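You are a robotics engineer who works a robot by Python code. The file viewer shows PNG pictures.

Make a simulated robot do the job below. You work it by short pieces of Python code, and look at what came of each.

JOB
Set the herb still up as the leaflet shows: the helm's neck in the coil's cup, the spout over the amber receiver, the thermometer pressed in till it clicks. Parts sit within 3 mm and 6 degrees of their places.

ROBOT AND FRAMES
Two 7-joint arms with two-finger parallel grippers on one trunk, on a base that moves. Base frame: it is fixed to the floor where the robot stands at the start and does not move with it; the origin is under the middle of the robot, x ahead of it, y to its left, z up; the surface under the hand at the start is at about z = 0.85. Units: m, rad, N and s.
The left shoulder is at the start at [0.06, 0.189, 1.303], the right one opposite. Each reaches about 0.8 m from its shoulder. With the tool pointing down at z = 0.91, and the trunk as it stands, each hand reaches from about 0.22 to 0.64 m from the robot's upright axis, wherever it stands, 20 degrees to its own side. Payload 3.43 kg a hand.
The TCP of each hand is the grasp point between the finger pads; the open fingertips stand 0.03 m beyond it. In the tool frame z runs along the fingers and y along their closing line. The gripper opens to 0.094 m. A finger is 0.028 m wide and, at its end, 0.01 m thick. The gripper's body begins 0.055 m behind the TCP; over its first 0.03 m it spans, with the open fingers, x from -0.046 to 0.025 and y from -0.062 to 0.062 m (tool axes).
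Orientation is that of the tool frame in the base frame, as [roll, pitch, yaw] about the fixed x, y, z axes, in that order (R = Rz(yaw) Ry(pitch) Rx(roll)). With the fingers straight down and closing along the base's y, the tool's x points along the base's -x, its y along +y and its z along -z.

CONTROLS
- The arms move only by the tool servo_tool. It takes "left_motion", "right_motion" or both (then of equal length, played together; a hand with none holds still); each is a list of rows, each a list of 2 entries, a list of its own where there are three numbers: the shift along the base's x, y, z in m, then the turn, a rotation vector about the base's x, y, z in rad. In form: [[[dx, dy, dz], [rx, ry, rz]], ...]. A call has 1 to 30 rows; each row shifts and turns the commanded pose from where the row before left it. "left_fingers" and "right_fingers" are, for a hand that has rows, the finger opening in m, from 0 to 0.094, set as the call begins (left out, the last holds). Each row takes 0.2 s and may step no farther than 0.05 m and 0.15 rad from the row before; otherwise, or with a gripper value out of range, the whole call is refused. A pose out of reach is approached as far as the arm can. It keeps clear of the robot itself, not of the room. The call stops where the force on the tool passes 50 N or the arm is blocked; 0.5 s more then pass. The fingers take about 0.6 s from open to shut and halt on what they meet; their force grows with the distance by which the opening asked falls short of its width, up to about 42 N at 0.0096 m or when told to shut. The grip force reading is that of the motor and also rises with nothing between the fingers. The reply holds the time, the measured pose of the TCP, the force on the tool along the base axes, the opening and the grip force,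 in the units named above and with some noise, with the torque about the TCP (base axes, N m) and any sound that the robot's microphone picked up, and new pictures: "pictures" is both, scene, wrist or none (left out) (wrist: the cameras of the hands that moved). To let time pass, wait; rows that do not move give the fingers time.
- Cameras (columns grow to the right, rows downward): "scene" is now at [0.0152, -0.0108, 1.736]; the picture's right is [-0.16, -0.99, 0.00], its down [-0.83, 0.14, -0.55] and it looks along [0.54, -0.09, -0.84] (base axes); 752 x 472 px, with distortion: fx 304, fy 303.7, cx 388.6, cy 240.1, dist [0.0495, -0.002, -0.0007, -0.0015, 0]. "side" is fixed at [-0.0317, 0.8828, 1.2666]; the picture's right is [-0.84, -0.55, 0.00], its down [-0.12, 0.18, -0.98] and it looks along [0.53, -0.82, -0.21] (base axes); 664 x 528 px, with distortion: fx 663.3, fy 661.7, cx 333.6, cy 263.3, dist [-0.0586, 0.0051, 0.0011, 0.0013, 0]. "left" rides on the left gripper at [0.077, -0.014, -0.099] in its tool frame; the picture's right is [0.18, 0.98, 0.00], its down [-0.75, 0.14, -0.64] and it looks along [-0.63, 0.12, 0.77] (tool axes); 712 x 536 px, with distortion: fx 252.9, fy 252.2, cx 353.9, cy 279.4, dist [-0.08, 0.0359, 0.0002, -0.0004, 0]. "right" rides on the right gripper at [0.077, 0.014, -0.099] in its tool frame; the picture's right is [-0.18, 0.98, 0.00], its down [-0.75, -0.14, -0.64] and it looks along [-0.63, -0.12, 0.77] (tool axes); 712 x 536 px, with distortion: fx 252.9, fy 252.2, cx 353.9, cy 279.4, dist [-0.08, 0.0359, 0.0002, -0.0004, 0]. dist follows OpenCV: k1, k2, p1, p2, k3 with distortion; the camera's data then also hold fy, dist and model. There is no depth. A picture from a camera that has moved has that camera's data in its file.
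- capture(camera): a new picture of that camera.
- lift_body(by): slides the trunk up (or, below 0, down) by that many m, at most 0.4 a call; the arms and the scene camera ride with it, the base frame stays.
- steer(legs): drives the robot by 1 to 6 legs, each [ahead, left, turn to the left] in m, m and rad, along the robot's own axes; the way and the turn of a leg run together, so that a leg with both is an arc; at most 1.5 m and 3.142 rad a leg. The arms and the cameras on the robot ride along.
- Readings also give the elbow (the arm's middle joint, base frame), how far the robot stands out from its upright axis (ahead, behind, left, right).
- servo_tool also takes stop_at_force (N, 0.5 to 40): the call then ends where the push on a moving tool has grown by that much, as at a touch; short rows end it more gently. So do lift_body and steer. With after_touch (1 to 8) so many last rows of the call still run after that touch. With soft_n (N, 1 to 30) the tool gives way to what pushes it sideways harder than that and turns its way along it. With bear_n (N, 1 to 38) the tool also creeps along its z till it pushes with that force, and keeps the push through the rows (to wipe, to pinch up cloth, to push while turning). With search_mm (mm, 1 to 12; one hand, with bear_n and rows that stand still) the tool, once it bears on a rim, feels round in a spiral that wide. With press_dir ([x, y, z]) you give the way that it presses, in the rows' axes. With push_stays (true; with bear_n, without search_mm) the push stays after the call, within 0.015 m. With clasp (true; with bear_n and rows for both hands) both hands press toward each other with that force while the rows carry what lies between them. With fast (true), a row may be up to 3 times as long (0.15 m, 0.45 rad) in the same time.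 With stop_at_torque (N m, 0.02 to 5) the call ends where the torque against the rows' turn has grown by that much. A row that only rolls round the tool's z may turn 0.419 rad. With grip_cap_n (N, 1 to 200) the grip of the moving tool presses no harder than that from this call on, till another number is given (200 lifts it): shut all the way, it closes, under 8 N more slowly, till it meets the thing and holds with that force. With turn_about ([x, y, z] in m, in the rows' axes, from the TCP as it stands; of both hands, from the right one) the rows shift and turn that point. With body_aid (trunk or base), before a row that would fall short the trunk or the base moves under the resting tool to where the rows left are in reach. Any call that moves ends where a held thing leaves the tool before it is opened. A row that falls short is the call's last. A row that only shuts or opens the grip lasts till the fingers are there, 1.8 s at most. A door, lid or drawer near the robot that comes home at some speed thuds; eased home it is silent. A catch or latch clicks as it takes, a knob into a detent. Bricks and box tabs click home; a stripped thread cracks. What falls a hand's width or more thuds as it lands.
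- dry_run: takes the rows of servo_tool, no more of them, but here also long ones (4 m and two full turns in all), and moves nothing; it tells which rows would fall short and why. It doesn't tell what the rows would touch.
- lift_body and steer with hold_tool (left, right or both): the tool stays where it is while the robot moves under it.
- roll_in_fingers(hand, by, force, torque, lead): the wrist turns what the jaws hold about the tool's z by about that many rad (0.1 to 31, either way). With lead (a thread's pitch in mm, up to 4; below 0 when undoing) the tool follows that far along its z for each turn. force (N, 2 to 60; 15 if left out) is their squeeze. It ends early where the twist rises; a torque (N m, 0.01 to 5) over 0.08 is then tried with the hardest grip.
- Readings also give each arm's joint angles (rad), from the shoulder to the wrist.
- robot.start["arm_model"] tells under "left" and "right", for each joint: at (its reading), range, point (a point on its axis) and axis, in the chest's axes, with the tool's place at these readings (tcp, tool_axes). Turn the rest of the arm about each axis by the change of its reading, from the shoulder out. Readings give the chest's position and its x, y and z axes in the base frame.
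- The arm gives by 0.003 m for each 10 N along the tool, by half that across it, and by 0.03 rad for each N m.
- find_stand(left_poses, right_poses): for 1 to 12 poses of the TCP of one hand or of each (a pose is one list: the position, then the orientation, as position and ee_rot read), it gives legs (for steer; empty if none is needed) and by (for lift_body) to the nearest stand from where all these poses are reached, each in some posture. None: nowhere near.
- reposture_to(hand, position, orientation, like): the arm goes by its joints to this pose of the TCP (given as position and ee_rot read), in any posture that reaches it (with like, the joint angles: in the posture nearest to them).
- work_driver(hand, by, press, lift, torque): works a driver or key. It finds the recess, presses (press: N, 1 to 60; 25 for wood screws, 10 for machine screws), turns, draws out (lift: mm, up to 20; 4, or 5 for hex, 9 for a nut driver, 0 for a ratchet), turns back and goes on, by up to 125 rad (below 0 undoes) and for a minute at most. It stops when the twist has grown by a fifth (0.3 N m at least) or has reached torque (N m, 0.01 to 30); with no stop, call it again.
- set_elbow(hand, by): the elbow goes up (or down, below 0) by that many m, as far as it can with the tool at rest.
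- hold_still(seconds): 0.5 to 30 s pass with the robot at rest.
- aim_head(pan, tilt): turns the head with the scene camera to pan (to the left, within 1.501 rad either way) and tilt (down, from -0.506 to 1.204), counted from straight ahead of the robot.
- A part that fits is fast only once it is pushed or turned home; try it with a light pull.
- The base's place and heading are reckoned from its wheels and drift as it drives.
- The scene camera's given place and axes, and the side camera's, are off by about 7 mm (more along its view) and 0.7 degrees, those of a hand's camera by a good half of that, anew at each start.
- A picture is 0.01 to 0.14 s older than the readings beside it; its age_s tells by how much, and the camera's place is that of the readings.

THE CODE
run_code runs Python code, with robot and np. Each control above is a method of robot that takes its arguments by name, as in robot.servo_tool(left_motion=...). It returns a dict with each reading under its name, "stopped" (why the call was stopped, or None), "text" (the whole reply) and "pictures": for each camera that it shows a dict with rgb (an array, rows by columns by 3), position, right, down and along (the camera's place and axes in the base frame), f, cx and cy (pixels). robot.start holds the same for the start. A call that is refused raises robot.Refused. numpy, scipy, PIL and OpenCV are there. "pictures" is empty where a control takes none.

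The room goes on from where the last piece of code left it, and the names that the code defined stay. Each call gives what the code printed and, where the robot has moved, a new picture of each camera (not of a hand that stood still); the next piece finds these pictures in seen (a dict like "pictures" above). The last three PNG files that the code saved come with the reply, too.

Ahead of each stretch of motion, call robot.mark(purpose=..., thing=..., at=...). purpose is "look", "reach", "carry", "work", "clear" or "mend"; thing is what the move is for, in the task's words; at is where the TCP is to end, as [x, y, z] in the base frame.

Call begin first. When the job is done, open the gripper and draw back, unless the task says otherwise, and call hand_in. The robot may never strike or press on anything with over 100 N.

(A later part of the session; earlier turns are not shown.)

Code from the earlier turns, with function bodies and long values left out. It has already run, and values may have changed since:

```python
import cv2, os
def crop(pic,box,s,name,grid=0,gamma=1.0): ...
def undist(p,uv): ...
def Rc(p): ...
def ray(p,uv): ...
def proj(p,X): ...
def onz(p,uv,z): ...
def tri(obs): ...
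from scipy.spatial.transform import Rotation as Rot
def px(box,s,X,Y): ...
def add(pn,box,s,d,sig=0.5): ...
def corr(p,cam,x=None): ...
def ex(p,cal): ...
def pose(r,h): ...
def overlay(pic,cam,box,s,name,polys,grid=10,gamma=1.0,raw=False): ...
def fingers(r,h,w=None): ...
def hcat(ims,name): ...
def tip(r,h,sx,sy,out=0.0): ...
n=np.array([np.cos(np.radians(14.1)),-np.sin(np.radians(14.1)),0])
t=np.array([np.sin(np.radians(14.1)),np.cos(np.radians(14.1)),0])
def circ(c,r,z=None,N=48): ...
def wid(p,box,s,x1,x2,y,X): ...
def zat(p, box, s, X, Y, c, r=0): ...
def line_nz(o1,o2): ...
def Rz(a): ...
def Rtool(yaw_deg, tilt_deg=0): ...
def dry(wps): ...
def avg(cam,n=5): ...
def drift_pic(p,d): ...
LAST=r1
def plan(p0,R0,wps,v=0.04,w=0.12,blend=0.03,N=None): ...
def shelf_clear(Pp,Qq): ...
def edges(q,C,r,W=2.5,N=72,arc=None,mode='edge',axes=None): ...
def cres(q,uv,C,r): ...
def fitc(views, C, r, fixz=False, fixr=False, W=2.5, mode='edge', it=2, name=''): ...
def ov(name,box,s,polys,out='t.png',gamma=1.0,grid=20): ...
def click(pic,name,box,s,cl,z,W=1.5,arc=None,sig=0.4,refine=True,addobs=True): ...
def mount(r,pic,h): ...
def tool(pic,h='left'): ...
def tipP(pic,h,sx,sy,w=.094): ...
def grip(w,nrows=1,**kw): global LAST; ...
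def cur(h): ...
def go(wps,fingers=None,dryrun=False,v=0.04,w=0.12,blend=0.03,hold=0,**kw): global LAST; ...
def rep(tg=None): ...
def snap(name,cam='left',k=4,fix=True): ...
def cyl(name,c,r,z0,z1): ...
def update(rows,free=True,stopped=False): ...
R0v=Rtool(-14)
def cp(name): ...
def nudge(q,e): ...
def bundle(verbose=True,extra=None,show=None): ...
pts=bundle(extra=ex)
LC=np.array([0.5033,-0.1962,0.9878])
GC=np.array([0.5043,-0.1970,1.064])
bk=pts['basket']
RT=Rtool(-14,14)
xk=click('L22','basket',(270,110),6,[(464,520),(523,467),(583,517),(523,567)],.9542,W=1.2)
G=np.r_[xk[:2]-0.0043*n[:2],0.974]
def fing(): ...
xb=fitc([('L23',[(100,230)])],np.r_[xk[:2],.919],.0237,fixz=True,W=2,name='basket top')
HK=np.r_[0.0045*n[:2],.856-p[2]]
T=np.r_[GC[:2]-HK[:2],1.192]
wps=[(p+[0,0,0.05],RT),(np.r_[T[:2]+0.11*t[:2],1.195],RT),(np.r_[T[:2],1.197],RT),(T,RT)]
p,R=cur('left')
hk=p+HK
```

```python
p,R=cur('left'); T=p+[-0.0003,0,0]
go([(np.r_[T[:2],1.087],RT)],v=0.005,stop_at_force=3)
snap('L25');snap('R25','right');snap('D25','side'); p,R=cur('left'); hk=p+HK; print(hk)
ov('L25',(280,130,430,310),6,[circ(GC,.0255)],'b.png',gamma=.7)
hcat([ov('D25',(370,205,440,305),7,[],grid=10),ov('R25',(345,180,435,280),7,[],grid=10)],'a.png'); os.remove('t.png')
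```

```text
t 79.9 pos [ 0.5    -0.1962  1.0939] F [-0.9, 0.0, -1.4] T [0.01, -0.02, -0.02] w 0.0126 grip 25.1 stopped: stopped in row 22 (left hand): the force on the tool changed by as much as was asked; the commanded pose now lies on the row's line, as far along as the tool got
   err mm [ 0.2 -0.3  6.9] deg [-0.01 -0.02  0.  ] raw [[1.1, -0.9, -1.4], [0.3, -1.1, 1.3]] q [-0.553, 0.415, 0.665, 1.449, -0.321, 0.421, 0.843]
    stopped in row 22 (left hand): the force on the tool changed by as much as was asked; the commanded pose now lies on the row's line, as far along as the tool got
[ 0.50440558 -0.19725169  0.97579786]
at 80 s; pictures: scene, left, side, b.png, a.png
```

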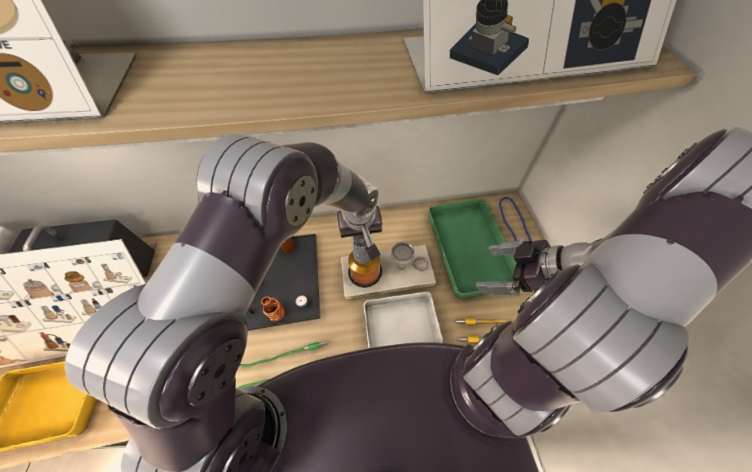

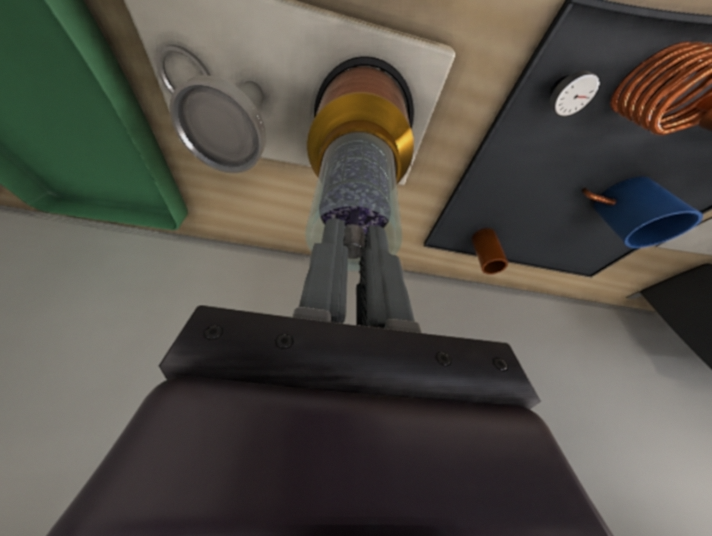

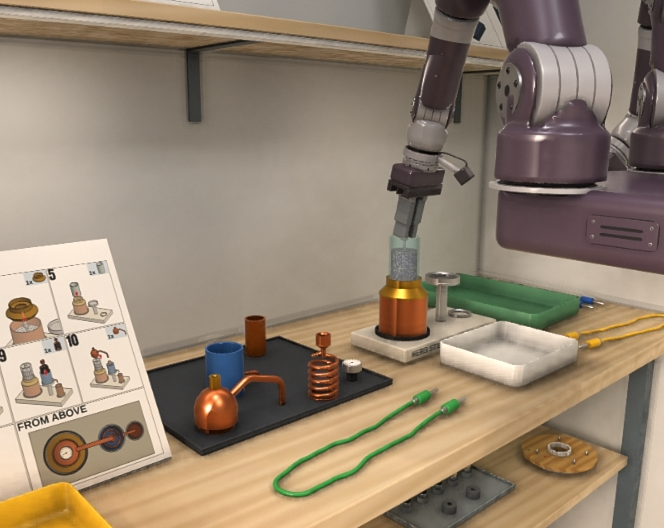

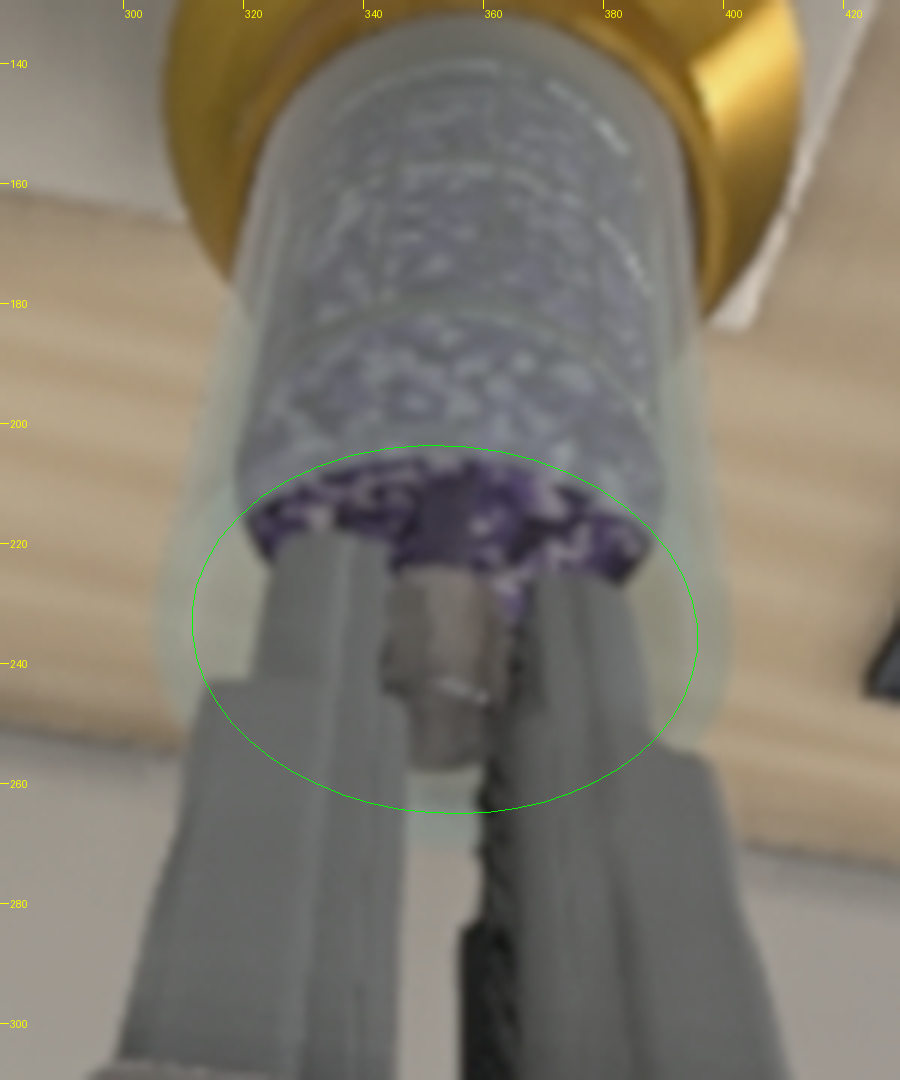

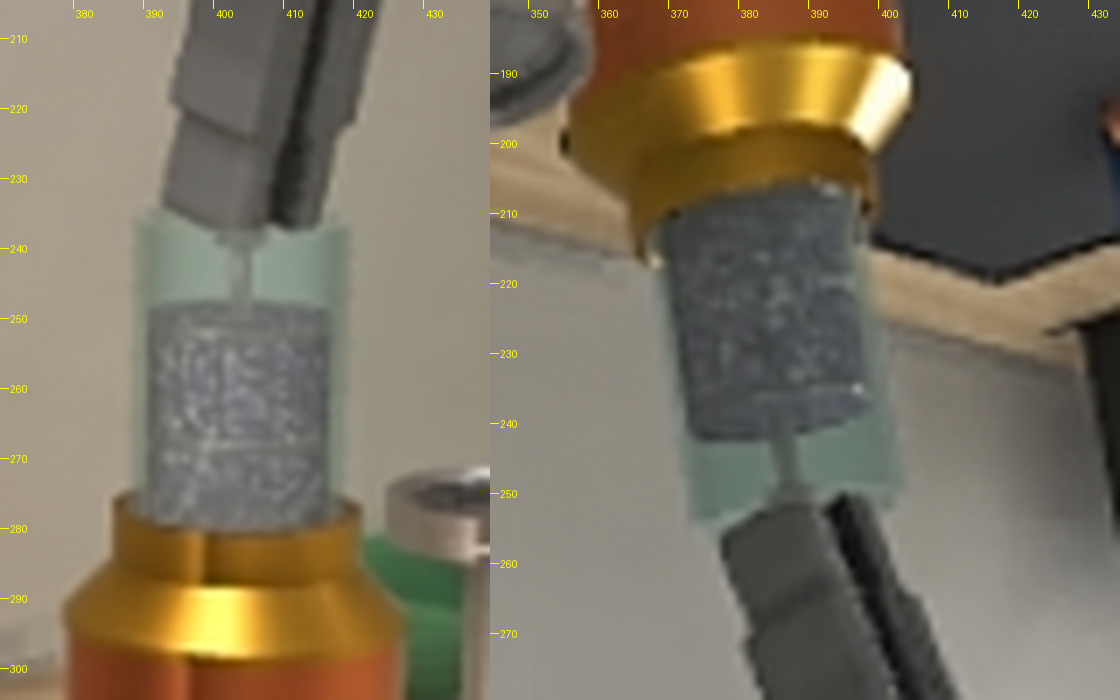

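```python
robot.mark(purpose="clear",thing="herb basket",at=[0.5,-0.1962,1.125])
grip(0.0195)
rc=pts['recv']; p,R=cur('left'); RQ=Rtool(76)
robot.mark(purpose="reach",thing="amber receiver",at=[float(rc[0]),float(rc[1]),0.931])
wps=[(p+[0,0,0.032],RT),([0.56,-0.11,1.105],Rtool(10,10)),(np.r_[rc[:2],0.99],RQ)]
go(wps,dryrun=True,blend=0.015)
go(wps,blend=0.015)
snap('L26');snap('D26','side');snap('R26','right')
ov('L26',(270,110,440,290),5,[circ(rc,.0183),circ(rc,.0183,.856)],'a.png',gamma=.8)
hcat([ov('D26',(370,215,440,315),7,cyl('D26',GC,.029,.974,1.064),grid=10),ov('R26',(345,170,435,270),7,cyl('R26',GC,.029,.974,1.064),grid=10)],'b.png'); os.remove('t.png')
```

```text
t 80.7 pos [ 0.5    -0.1962  1.0939] F [-0.2, 0.1, 0.2] T [0.0, 0.0, 0.0] w 0.0196 grip 0.2 stopped: None
NOT RUN 16 rows; shelf 0.016 every row is in reach
t 84.3 pos [ 6.994e-01 -3.000e-04  9.900e-01] F [-0.4, -0.3, 0.1] T [-0.02, -0.02, -0.03] w 0.0196 grip 0.1 stopped: None
   err mm [ 0.2 -0.1 -0. ] deg [ 0.03 -0.    0.  ] raw [[0.4, 0.0, -0.8], [0.8, -0.7, 0.6]] q [0.051, 1.175, 0.326, 0.764, 0.0, 0.874, 1.529]
at 84 s; pictures: scene, left, side, a.png, b.png
```

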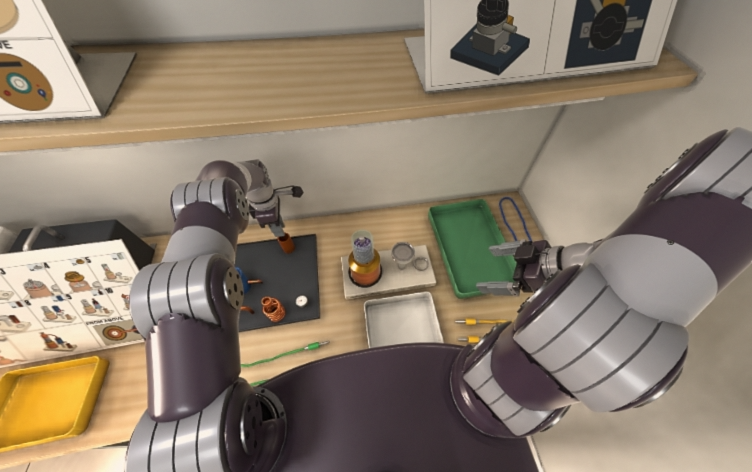

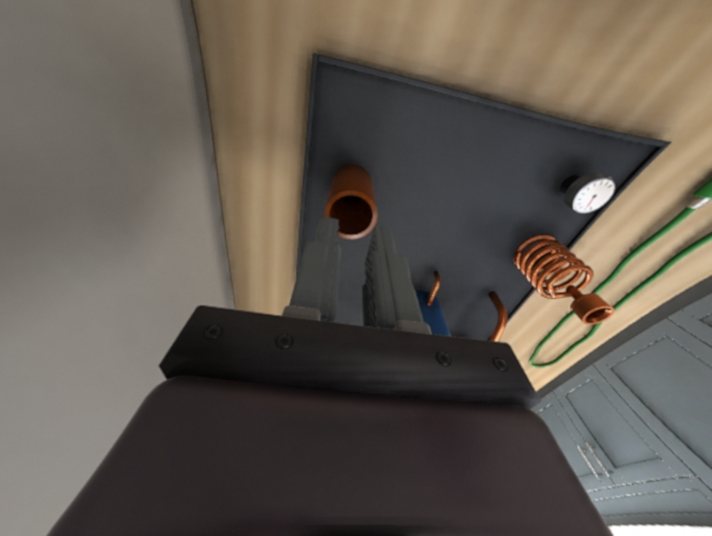

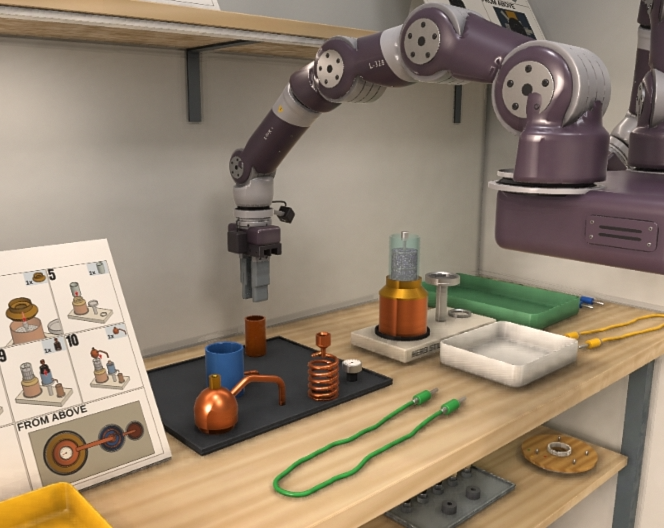

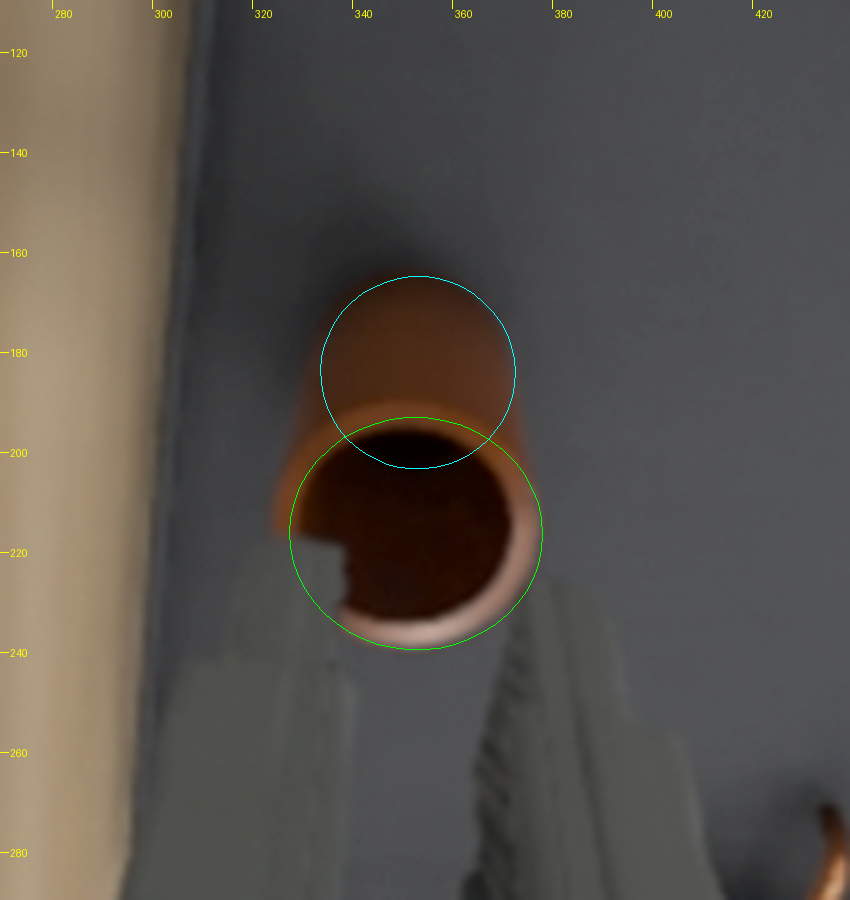

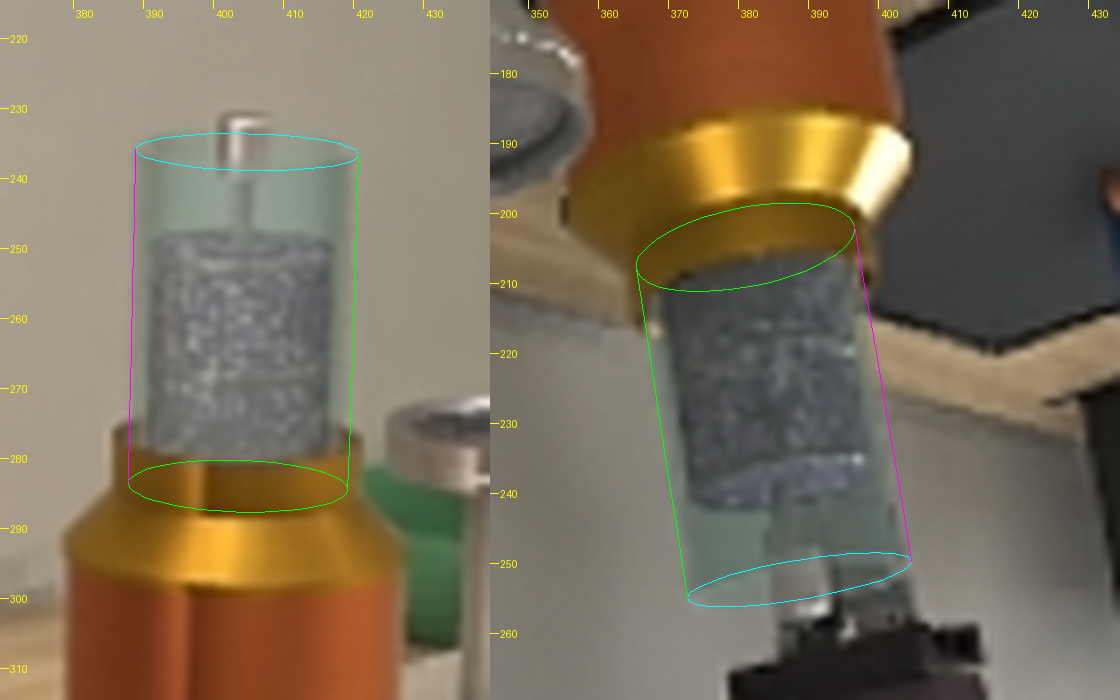

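```python
xr=click('L26','recv',(270,110),5,[(273,520),(405,400),(536,530),(410,648)],.9254,addobs=True)
G=np.r_[xr[:2],0.932]
go([(G,RQ)],fingers=0.056,v=0.008)
snap('L27'); p,R=cur('left')
x=fitc(['L27'],xr[:3],.0186,fixz=True,W=2.5,name='recv'); print((x[:3]-p)*1e3)
ov('L27',(270,150,440,310),5,[circ(x[:3],x[3]),circ(x[:3],x[3],.856)],'a.png',gamma=.7)
```

```text
recv clicks [ 0.7008 -0.0017  0.9254] 0.0383
   refined c [ 0.7006 -0.0018  0.9254] dia 0.0381 n 64 med px 0.11
t 86.4 pos [ 0.7005 -0.0019  0.9319] F [-0.2, -0.4, -1.4] T [0.02, -0.02, -0.02] w 0.0561 grip 0.1 stopped: None
   err mm [-0.1 -0.1 -0.1] deg [0.04 0.01 0.01] raw [[-0.5, 0.3, 0.3], [-0.3, -1.2, -0.9]] q [0.047, 1.375, 0.272, 0.637, -0.002, 0.853, 1.532]
recv c [ 0.7016 -0.0016  0.9254] dia 0.0379 n 69 med px 0.25
[ 1.12864464  0.34525567 -6.52074324]
at 86 s; pictures: scene, left, side, a.png
```

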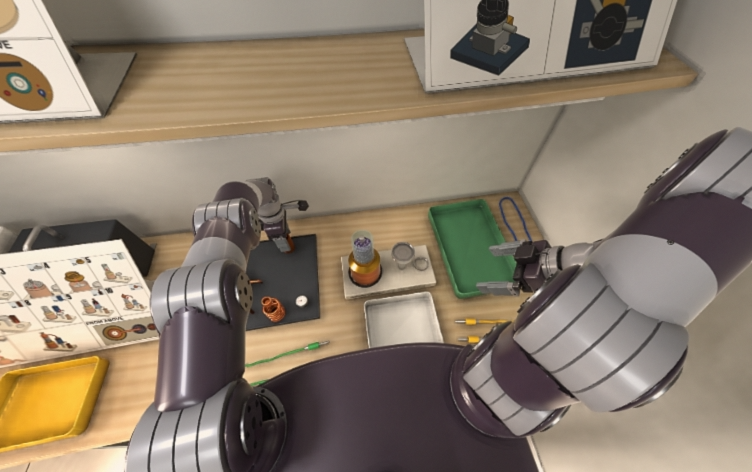

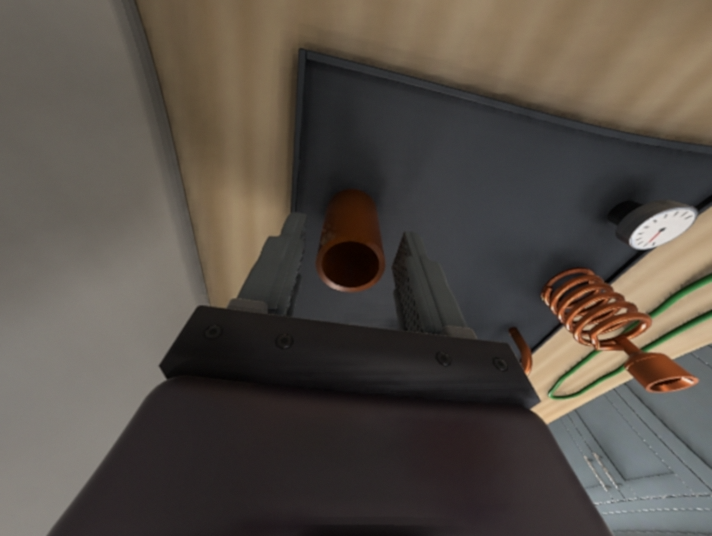

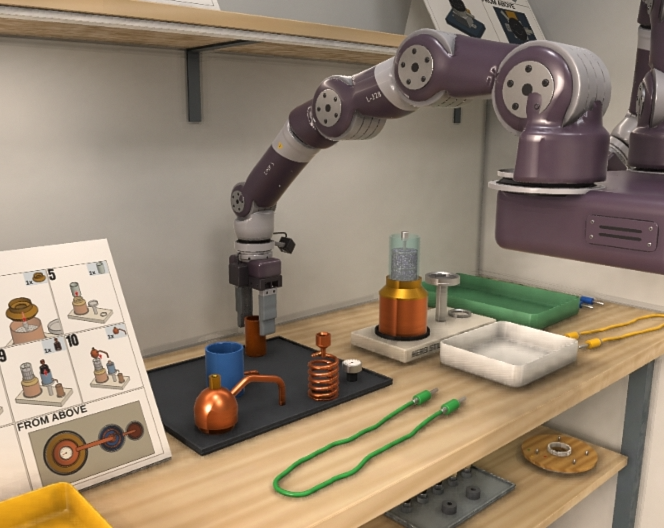

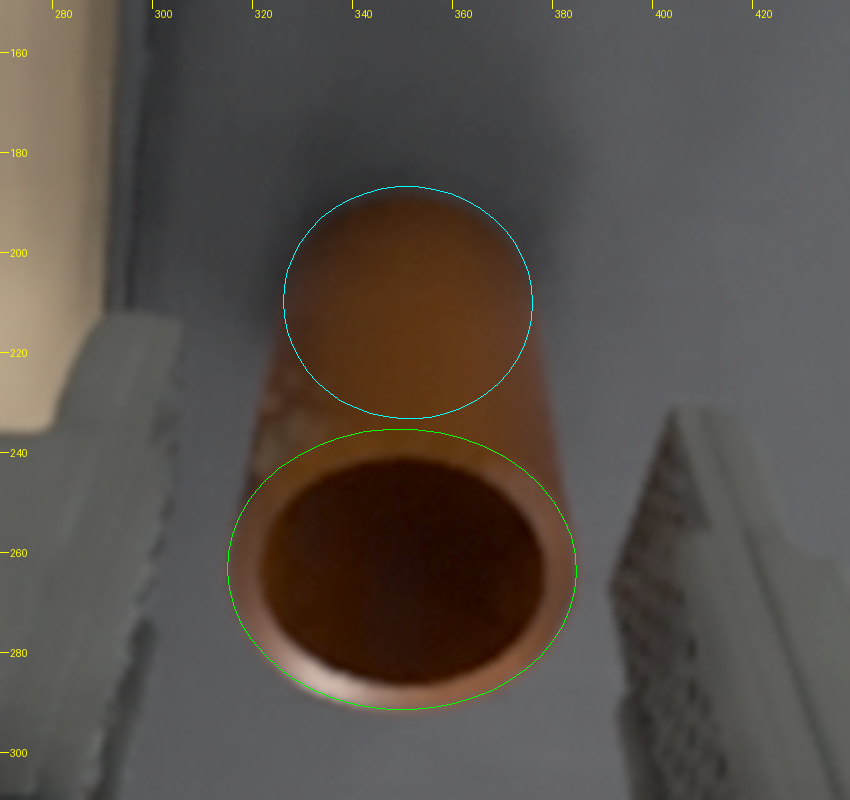

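```python
grip(0.0,grip_cap_n=15)
snap('L27'); p,R=cur('left')
assert 0.032<LAST['left_gripper_width']<0.04
x=fitc([('L27',[(-160,-40),(20,140)])],np.r_[p[:2]+0.0006*t[:2],.9254],.0188,fixz=True,W=2,name='recv'); print((x[:3]-p)*1e3)
HR=np.r_[x[:2]-p[:2],.856-p[2]]
def NT(a,b,z): return a*n+b*t+np.array([0,0,z])
sr=pts['sring']; T=np.r_[sr[:2]-HR[:2],0.979]
wps=[(p+[0,0,0.05],RQ),(NT(.445,-.02,1.06),RQ),(NT(.445,-.14,1.062),RQ),(np.r_[T[:2]-0.005*t[:2],1.06],RQ),(T,RQ)]
robot.mark(purpose="carry",thing="amber receiver",at=[float(T[0]),float(T[1]),0.956])
go(wps,blend=0.025)
snap('L28');snap('R28','right');snap('D28','side'); p,R=cur('left'); hr=p+HR
ov('L28',(290,140,420,310),6,[circ(hr,.0185),circ(sr,.024),circ(sr,.020)],'b.png',gamma=.7)
hcat([ov('D28',(420,245,495,330),8,cyl('D28',hr,.0185,hr[2],hr[2]+.069)+[circ(sr,.024)],grid=10),ov('R28',(260,95,350,190),7,cyl('R28',hr,.0185,hr[2],hr[2]+.069)+[circ(sr,.024)],grid=10)],'a.png'); os.remove('t.png')
```

```text
t 88.3 pos [ 0.7005 -0.0019  0.9319] F [-0.2, -1.2, 0.3] T [0.04, 0.0, 0.01] w 0.0374 grip 11.9 stopped: None
recv c [ 0.7009 -0.0019  0.9254] dia 0.0379 n 43 med px 0.19
[ 0.43529509  0.0277403  -6.52074324]
t 92.7 pos [ 0.4576 -0.3651  0.9787] F [1.0, -0.3, -0.6] T [0.01, -0.02, -0.02] w 0.0374 grip 12.5 stopped: None
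   err mm [-0.1  0.4 -0.3] deg [ 0.09  0.01 -0.01] raw [[-0.9, 1.4, -0.4], [0.3, 1.9, -1.9]] q [-0.773, 1.381, 0.056, 0.81, -0.003, 0.899, 2.354]
at 93 s; pictures: scene, left, side, b.png, a.png
```

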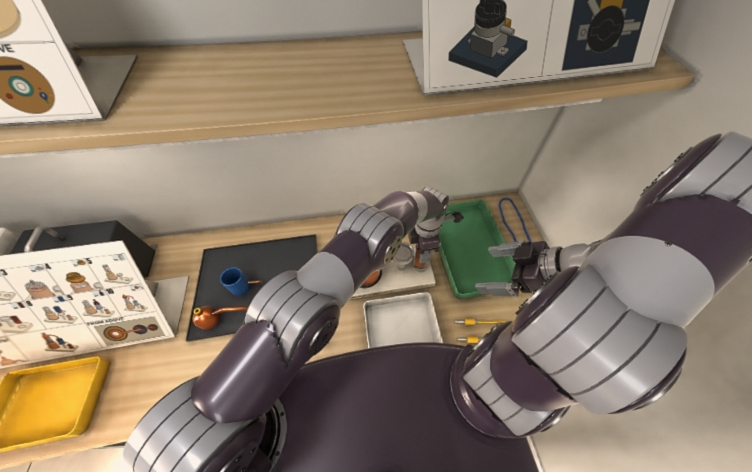

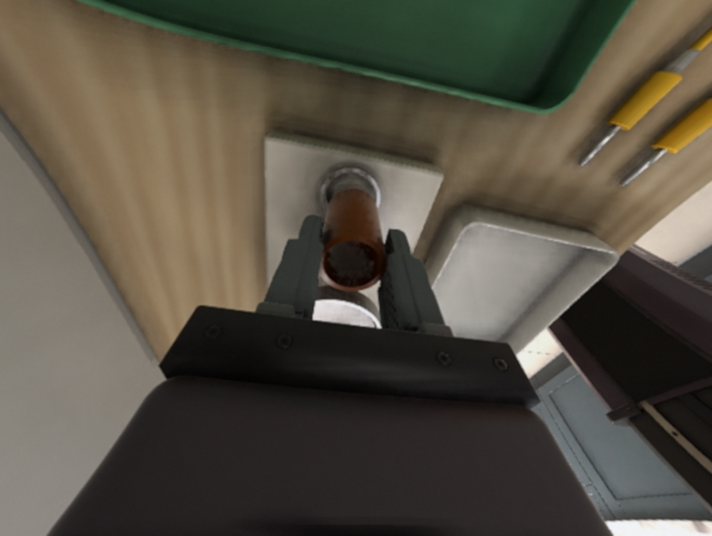

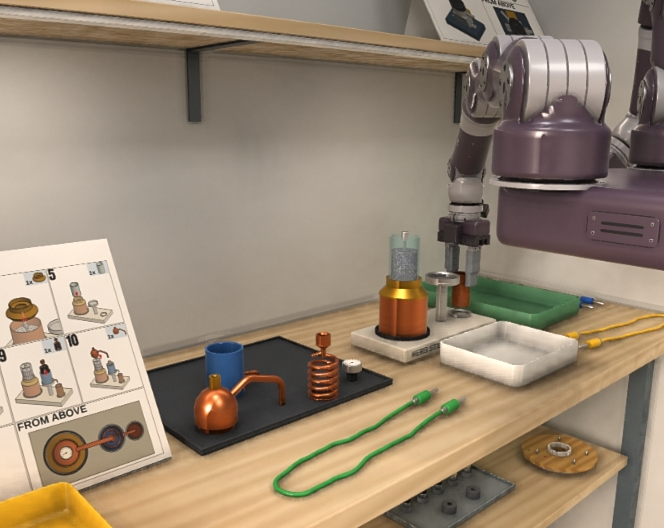

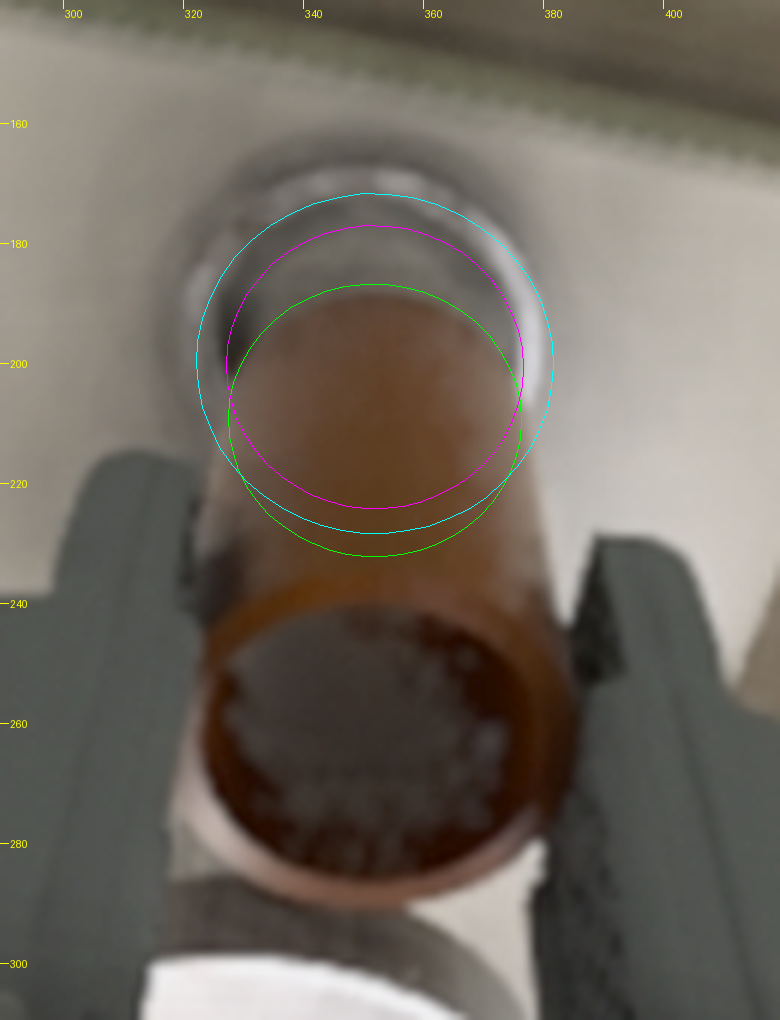

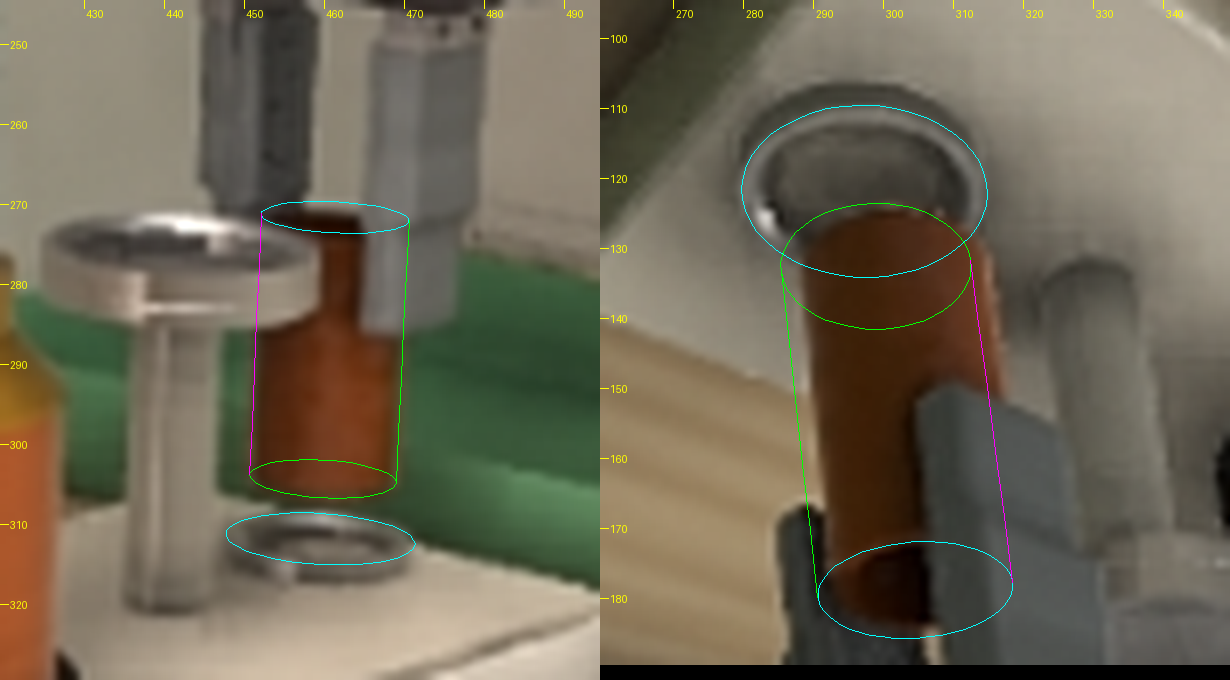

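```python
xs=click('L28','sring',(290,140),6,[(203,330),(250,220),(360,178),(490,230),(533,340),(527,400)],.8868,refine=False,addobs=False)
d=xs[:2]-hr[:2]; print(d*1e3,d@n[:2],d@t[:2])
assert np.linalg.norm(d)<0.005
p,R=cur('left'); T=p+np.r_[d,0]
go([(np.r_[T[:2],0.972],RQ),(np.r_[T[:2],0.951],RQ)],v=0.0035,blend=0.003,stop_at_force=3)
snap('L29');snap('R29','right');snap('D29','side'); p,R=cur('left'); hr=p+HR; print(hr)
ov('L29',(290,140,420,310),6,[circ(hr,.0185)],'b.png',gamma=.7)
hcat([ov('D29',(420,245,495,330),8,[],grid=10),ov('R29',(260,95,350,190),7,[],grid=10)],'a.png'); os.remove('t.png')
```

```text
sring clicks [ 0.4588 -0.3691  0.8868] 0.0446
[ 0.73080656 -4.07529412] 0.0017015916575282436 -0.0037744782733617143
t 94.8 pos [ 0.4588 -0.3692  0.9599] F [0.0, 0.9, -0.7] T [0.0, 0.02, 0.01] w 0.0374 grip 11.8 stopped: stopped in row 8 (left hand): the force on the tool changed by as much as was asked; the commanded pose now lies on the row's line, as far along as the tool got
   err mm [ 0.4 -0.1  8.9] deg [ 0.11 -0.01  0.01] raw [[1.0, 0.2, -0.5], [1.6, -0.6, 0.5]] q [-0.778, 1.484, 0.017, 0.705, -0.005, 0.937, 2.361]
    stopped in row 8 (left hand): the force on the tool changed by as much as was asked; the commanded pose now lies on the row's line, as far along as the tool got
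[ 0.4592111  -0.3691892   0.88398671]
at 95 s; pictures: scene, left, side, b.png, a.png
```

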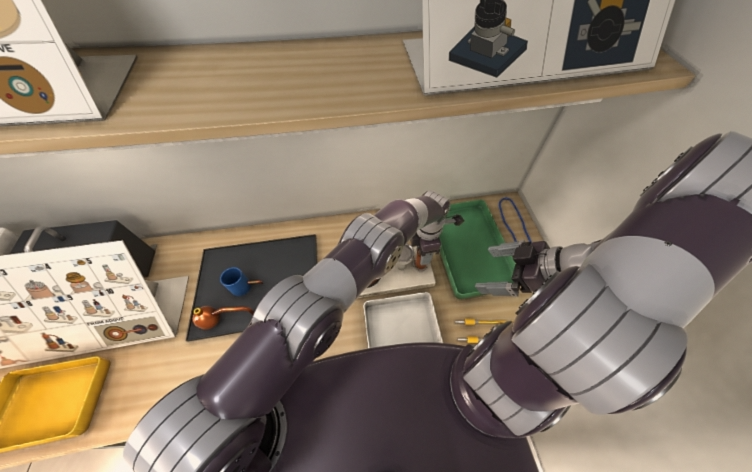

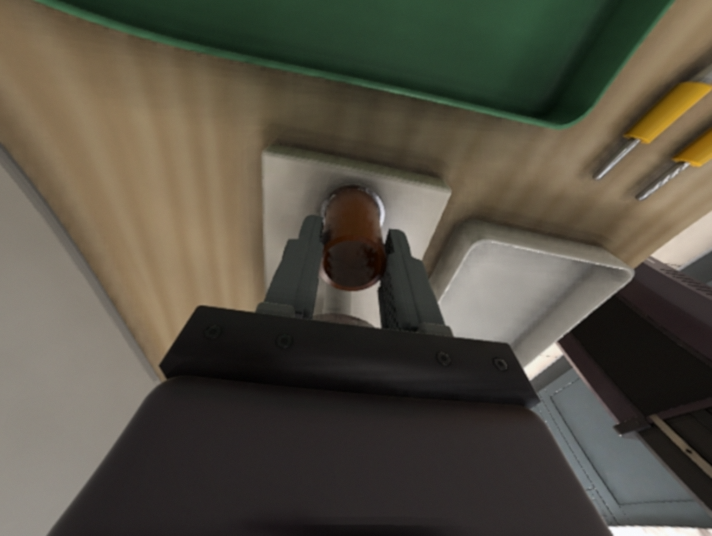

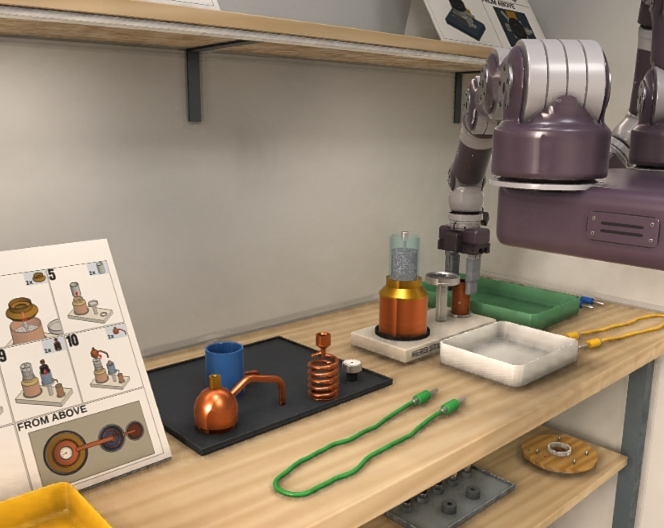

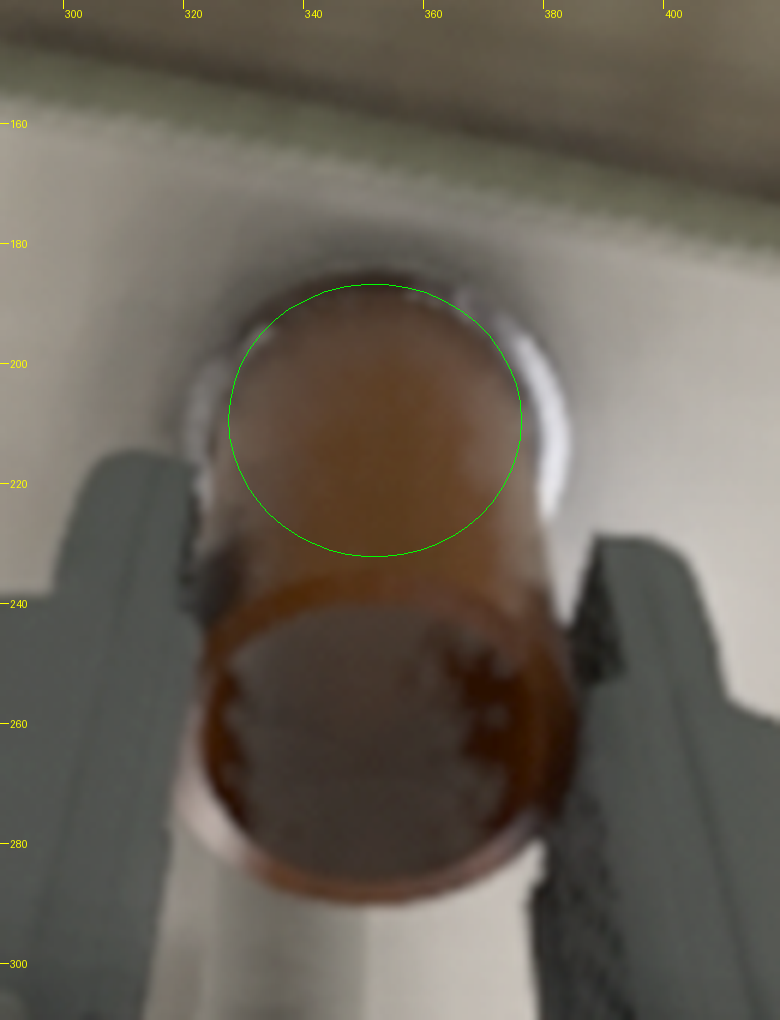

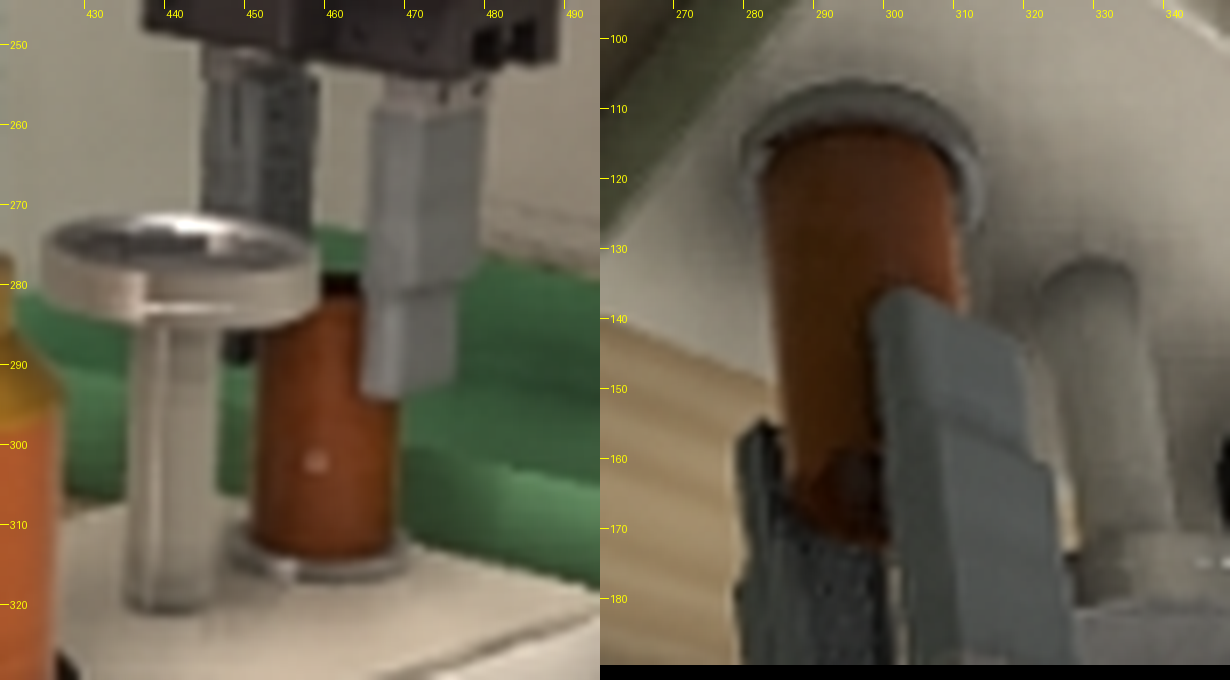

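```python
for nm in('L28','L29'):
    q=cp(nm); print(nm,proj(q,[pts['bFR'],pts['bBR']]).round(1))
hcat([ov('L28',(250,120,460,240),3.3,[[pts['bFR']],[pts['bBR']]],gamma=.7),ov('L29',(250,130,460,250),3.3,[[pts['bFR']],[pts['bBR']]],gamma=.7)],'a.png')
hcat([ov('L28',(305,155,400,240),7.5,[circ(xs[:3],.0223),circ(xs[:3],.0245),circ(xs[:3],.020)],gamma=1),ov('L29',(305,165,400,250),7.5,[circ(xs[:3],.0223),circ(xs[:3],.0245)],gamma=1)],'b.png')
os.remove('t.png')
```

```text
L28 [[442.4 179.4]
 [266.9 142.1]]
L29 [[450.1 193.2]
 [262.7 154.2]]
at 95 s; pictures: a.png, b.png
```

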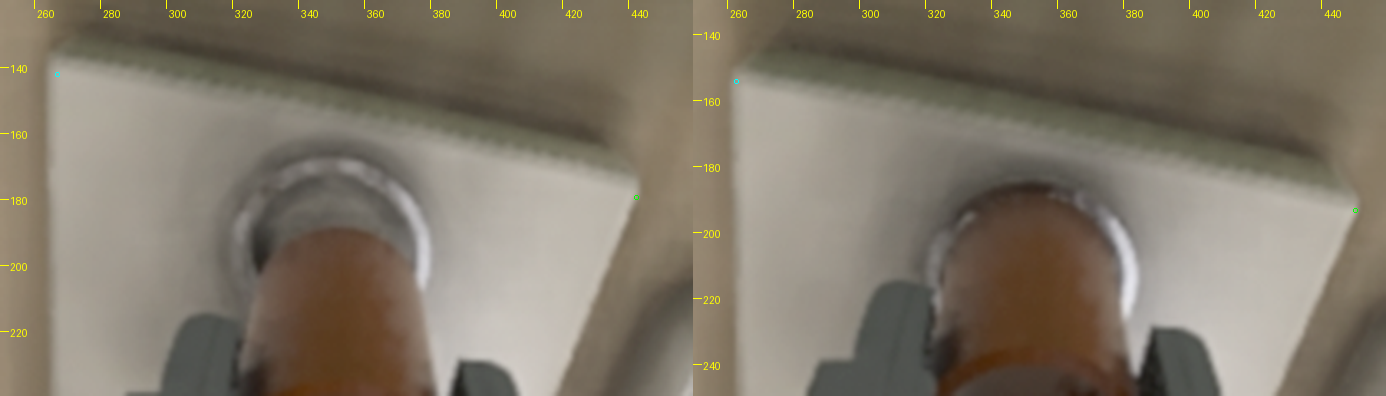

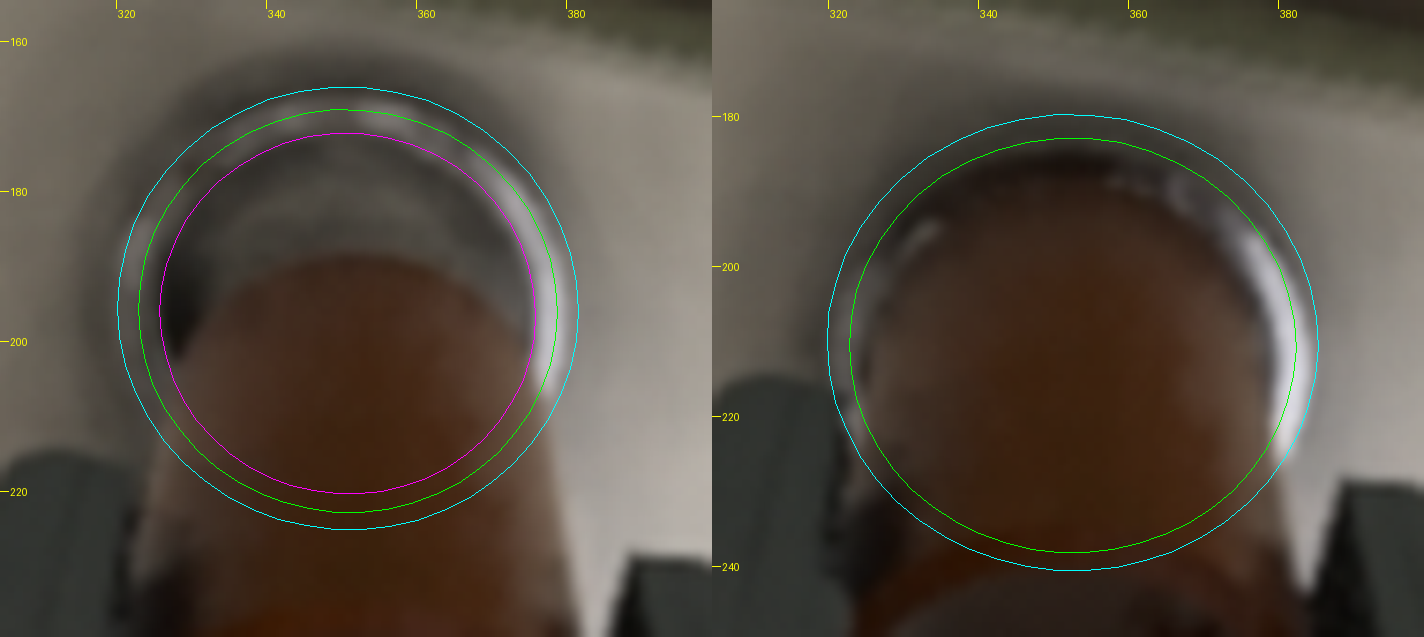

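```python
p,R=cur('left'); T=p+0.0015*t-0.0004*n
go([(T-[0,0,0.0003],RQ),(np.r_[T[:2],0.952],RQ)],v=0.0015,blend=0.001,stop_at_force=4)
snap('L30');snap('R30','right');snap('D30','side'); p,R=cur('left'); hr=p+HR; print(hr)
ov('L30',(290,140,420,310),6,[circ(hr,.0185)],'b.png',gamma=.7)
hcat([ov('D30',(420,245,495,330),8,cyl('D30',sr,.0187,.88,.949),grid=10),ov('R30',(260,95,350,190),7,cyl('R30',sr,.0187,.88,.949),grid=10)],'a.png'); os.remove('t.png')
```

```text
t 96.6 pos [ 0.4586 -0.3677  0.9559] F [0.4, -0.8, 1.1] T [0.0, -0.05, -0.02] w 0.0374 grip 12.2 stopped: stopped in row 6 (left hand): the force on the tool changed by as much as was asked; the commanded pose now lies on the row's line, as far along as the tool got
   err mm [-0.2  0.   3.9] deg [-0.06 -0.06  0.01] raw [[-0.8, -0.0, 0.4], [-0.0, 0.1, -0.4]] q [-0.777, 1.459, 0.042, 0.74, -0.003, 0.892, 2.358]
    stopped in row 6 (left hand): the force on the tool changed by as much as was asked; the commanded pose now lies on the row's line, as far along as the tool got
[ 0.45902676 -0.36763262  0.87997511]
at 97 s; pictures: scene, left, side, b.png, a.png
```

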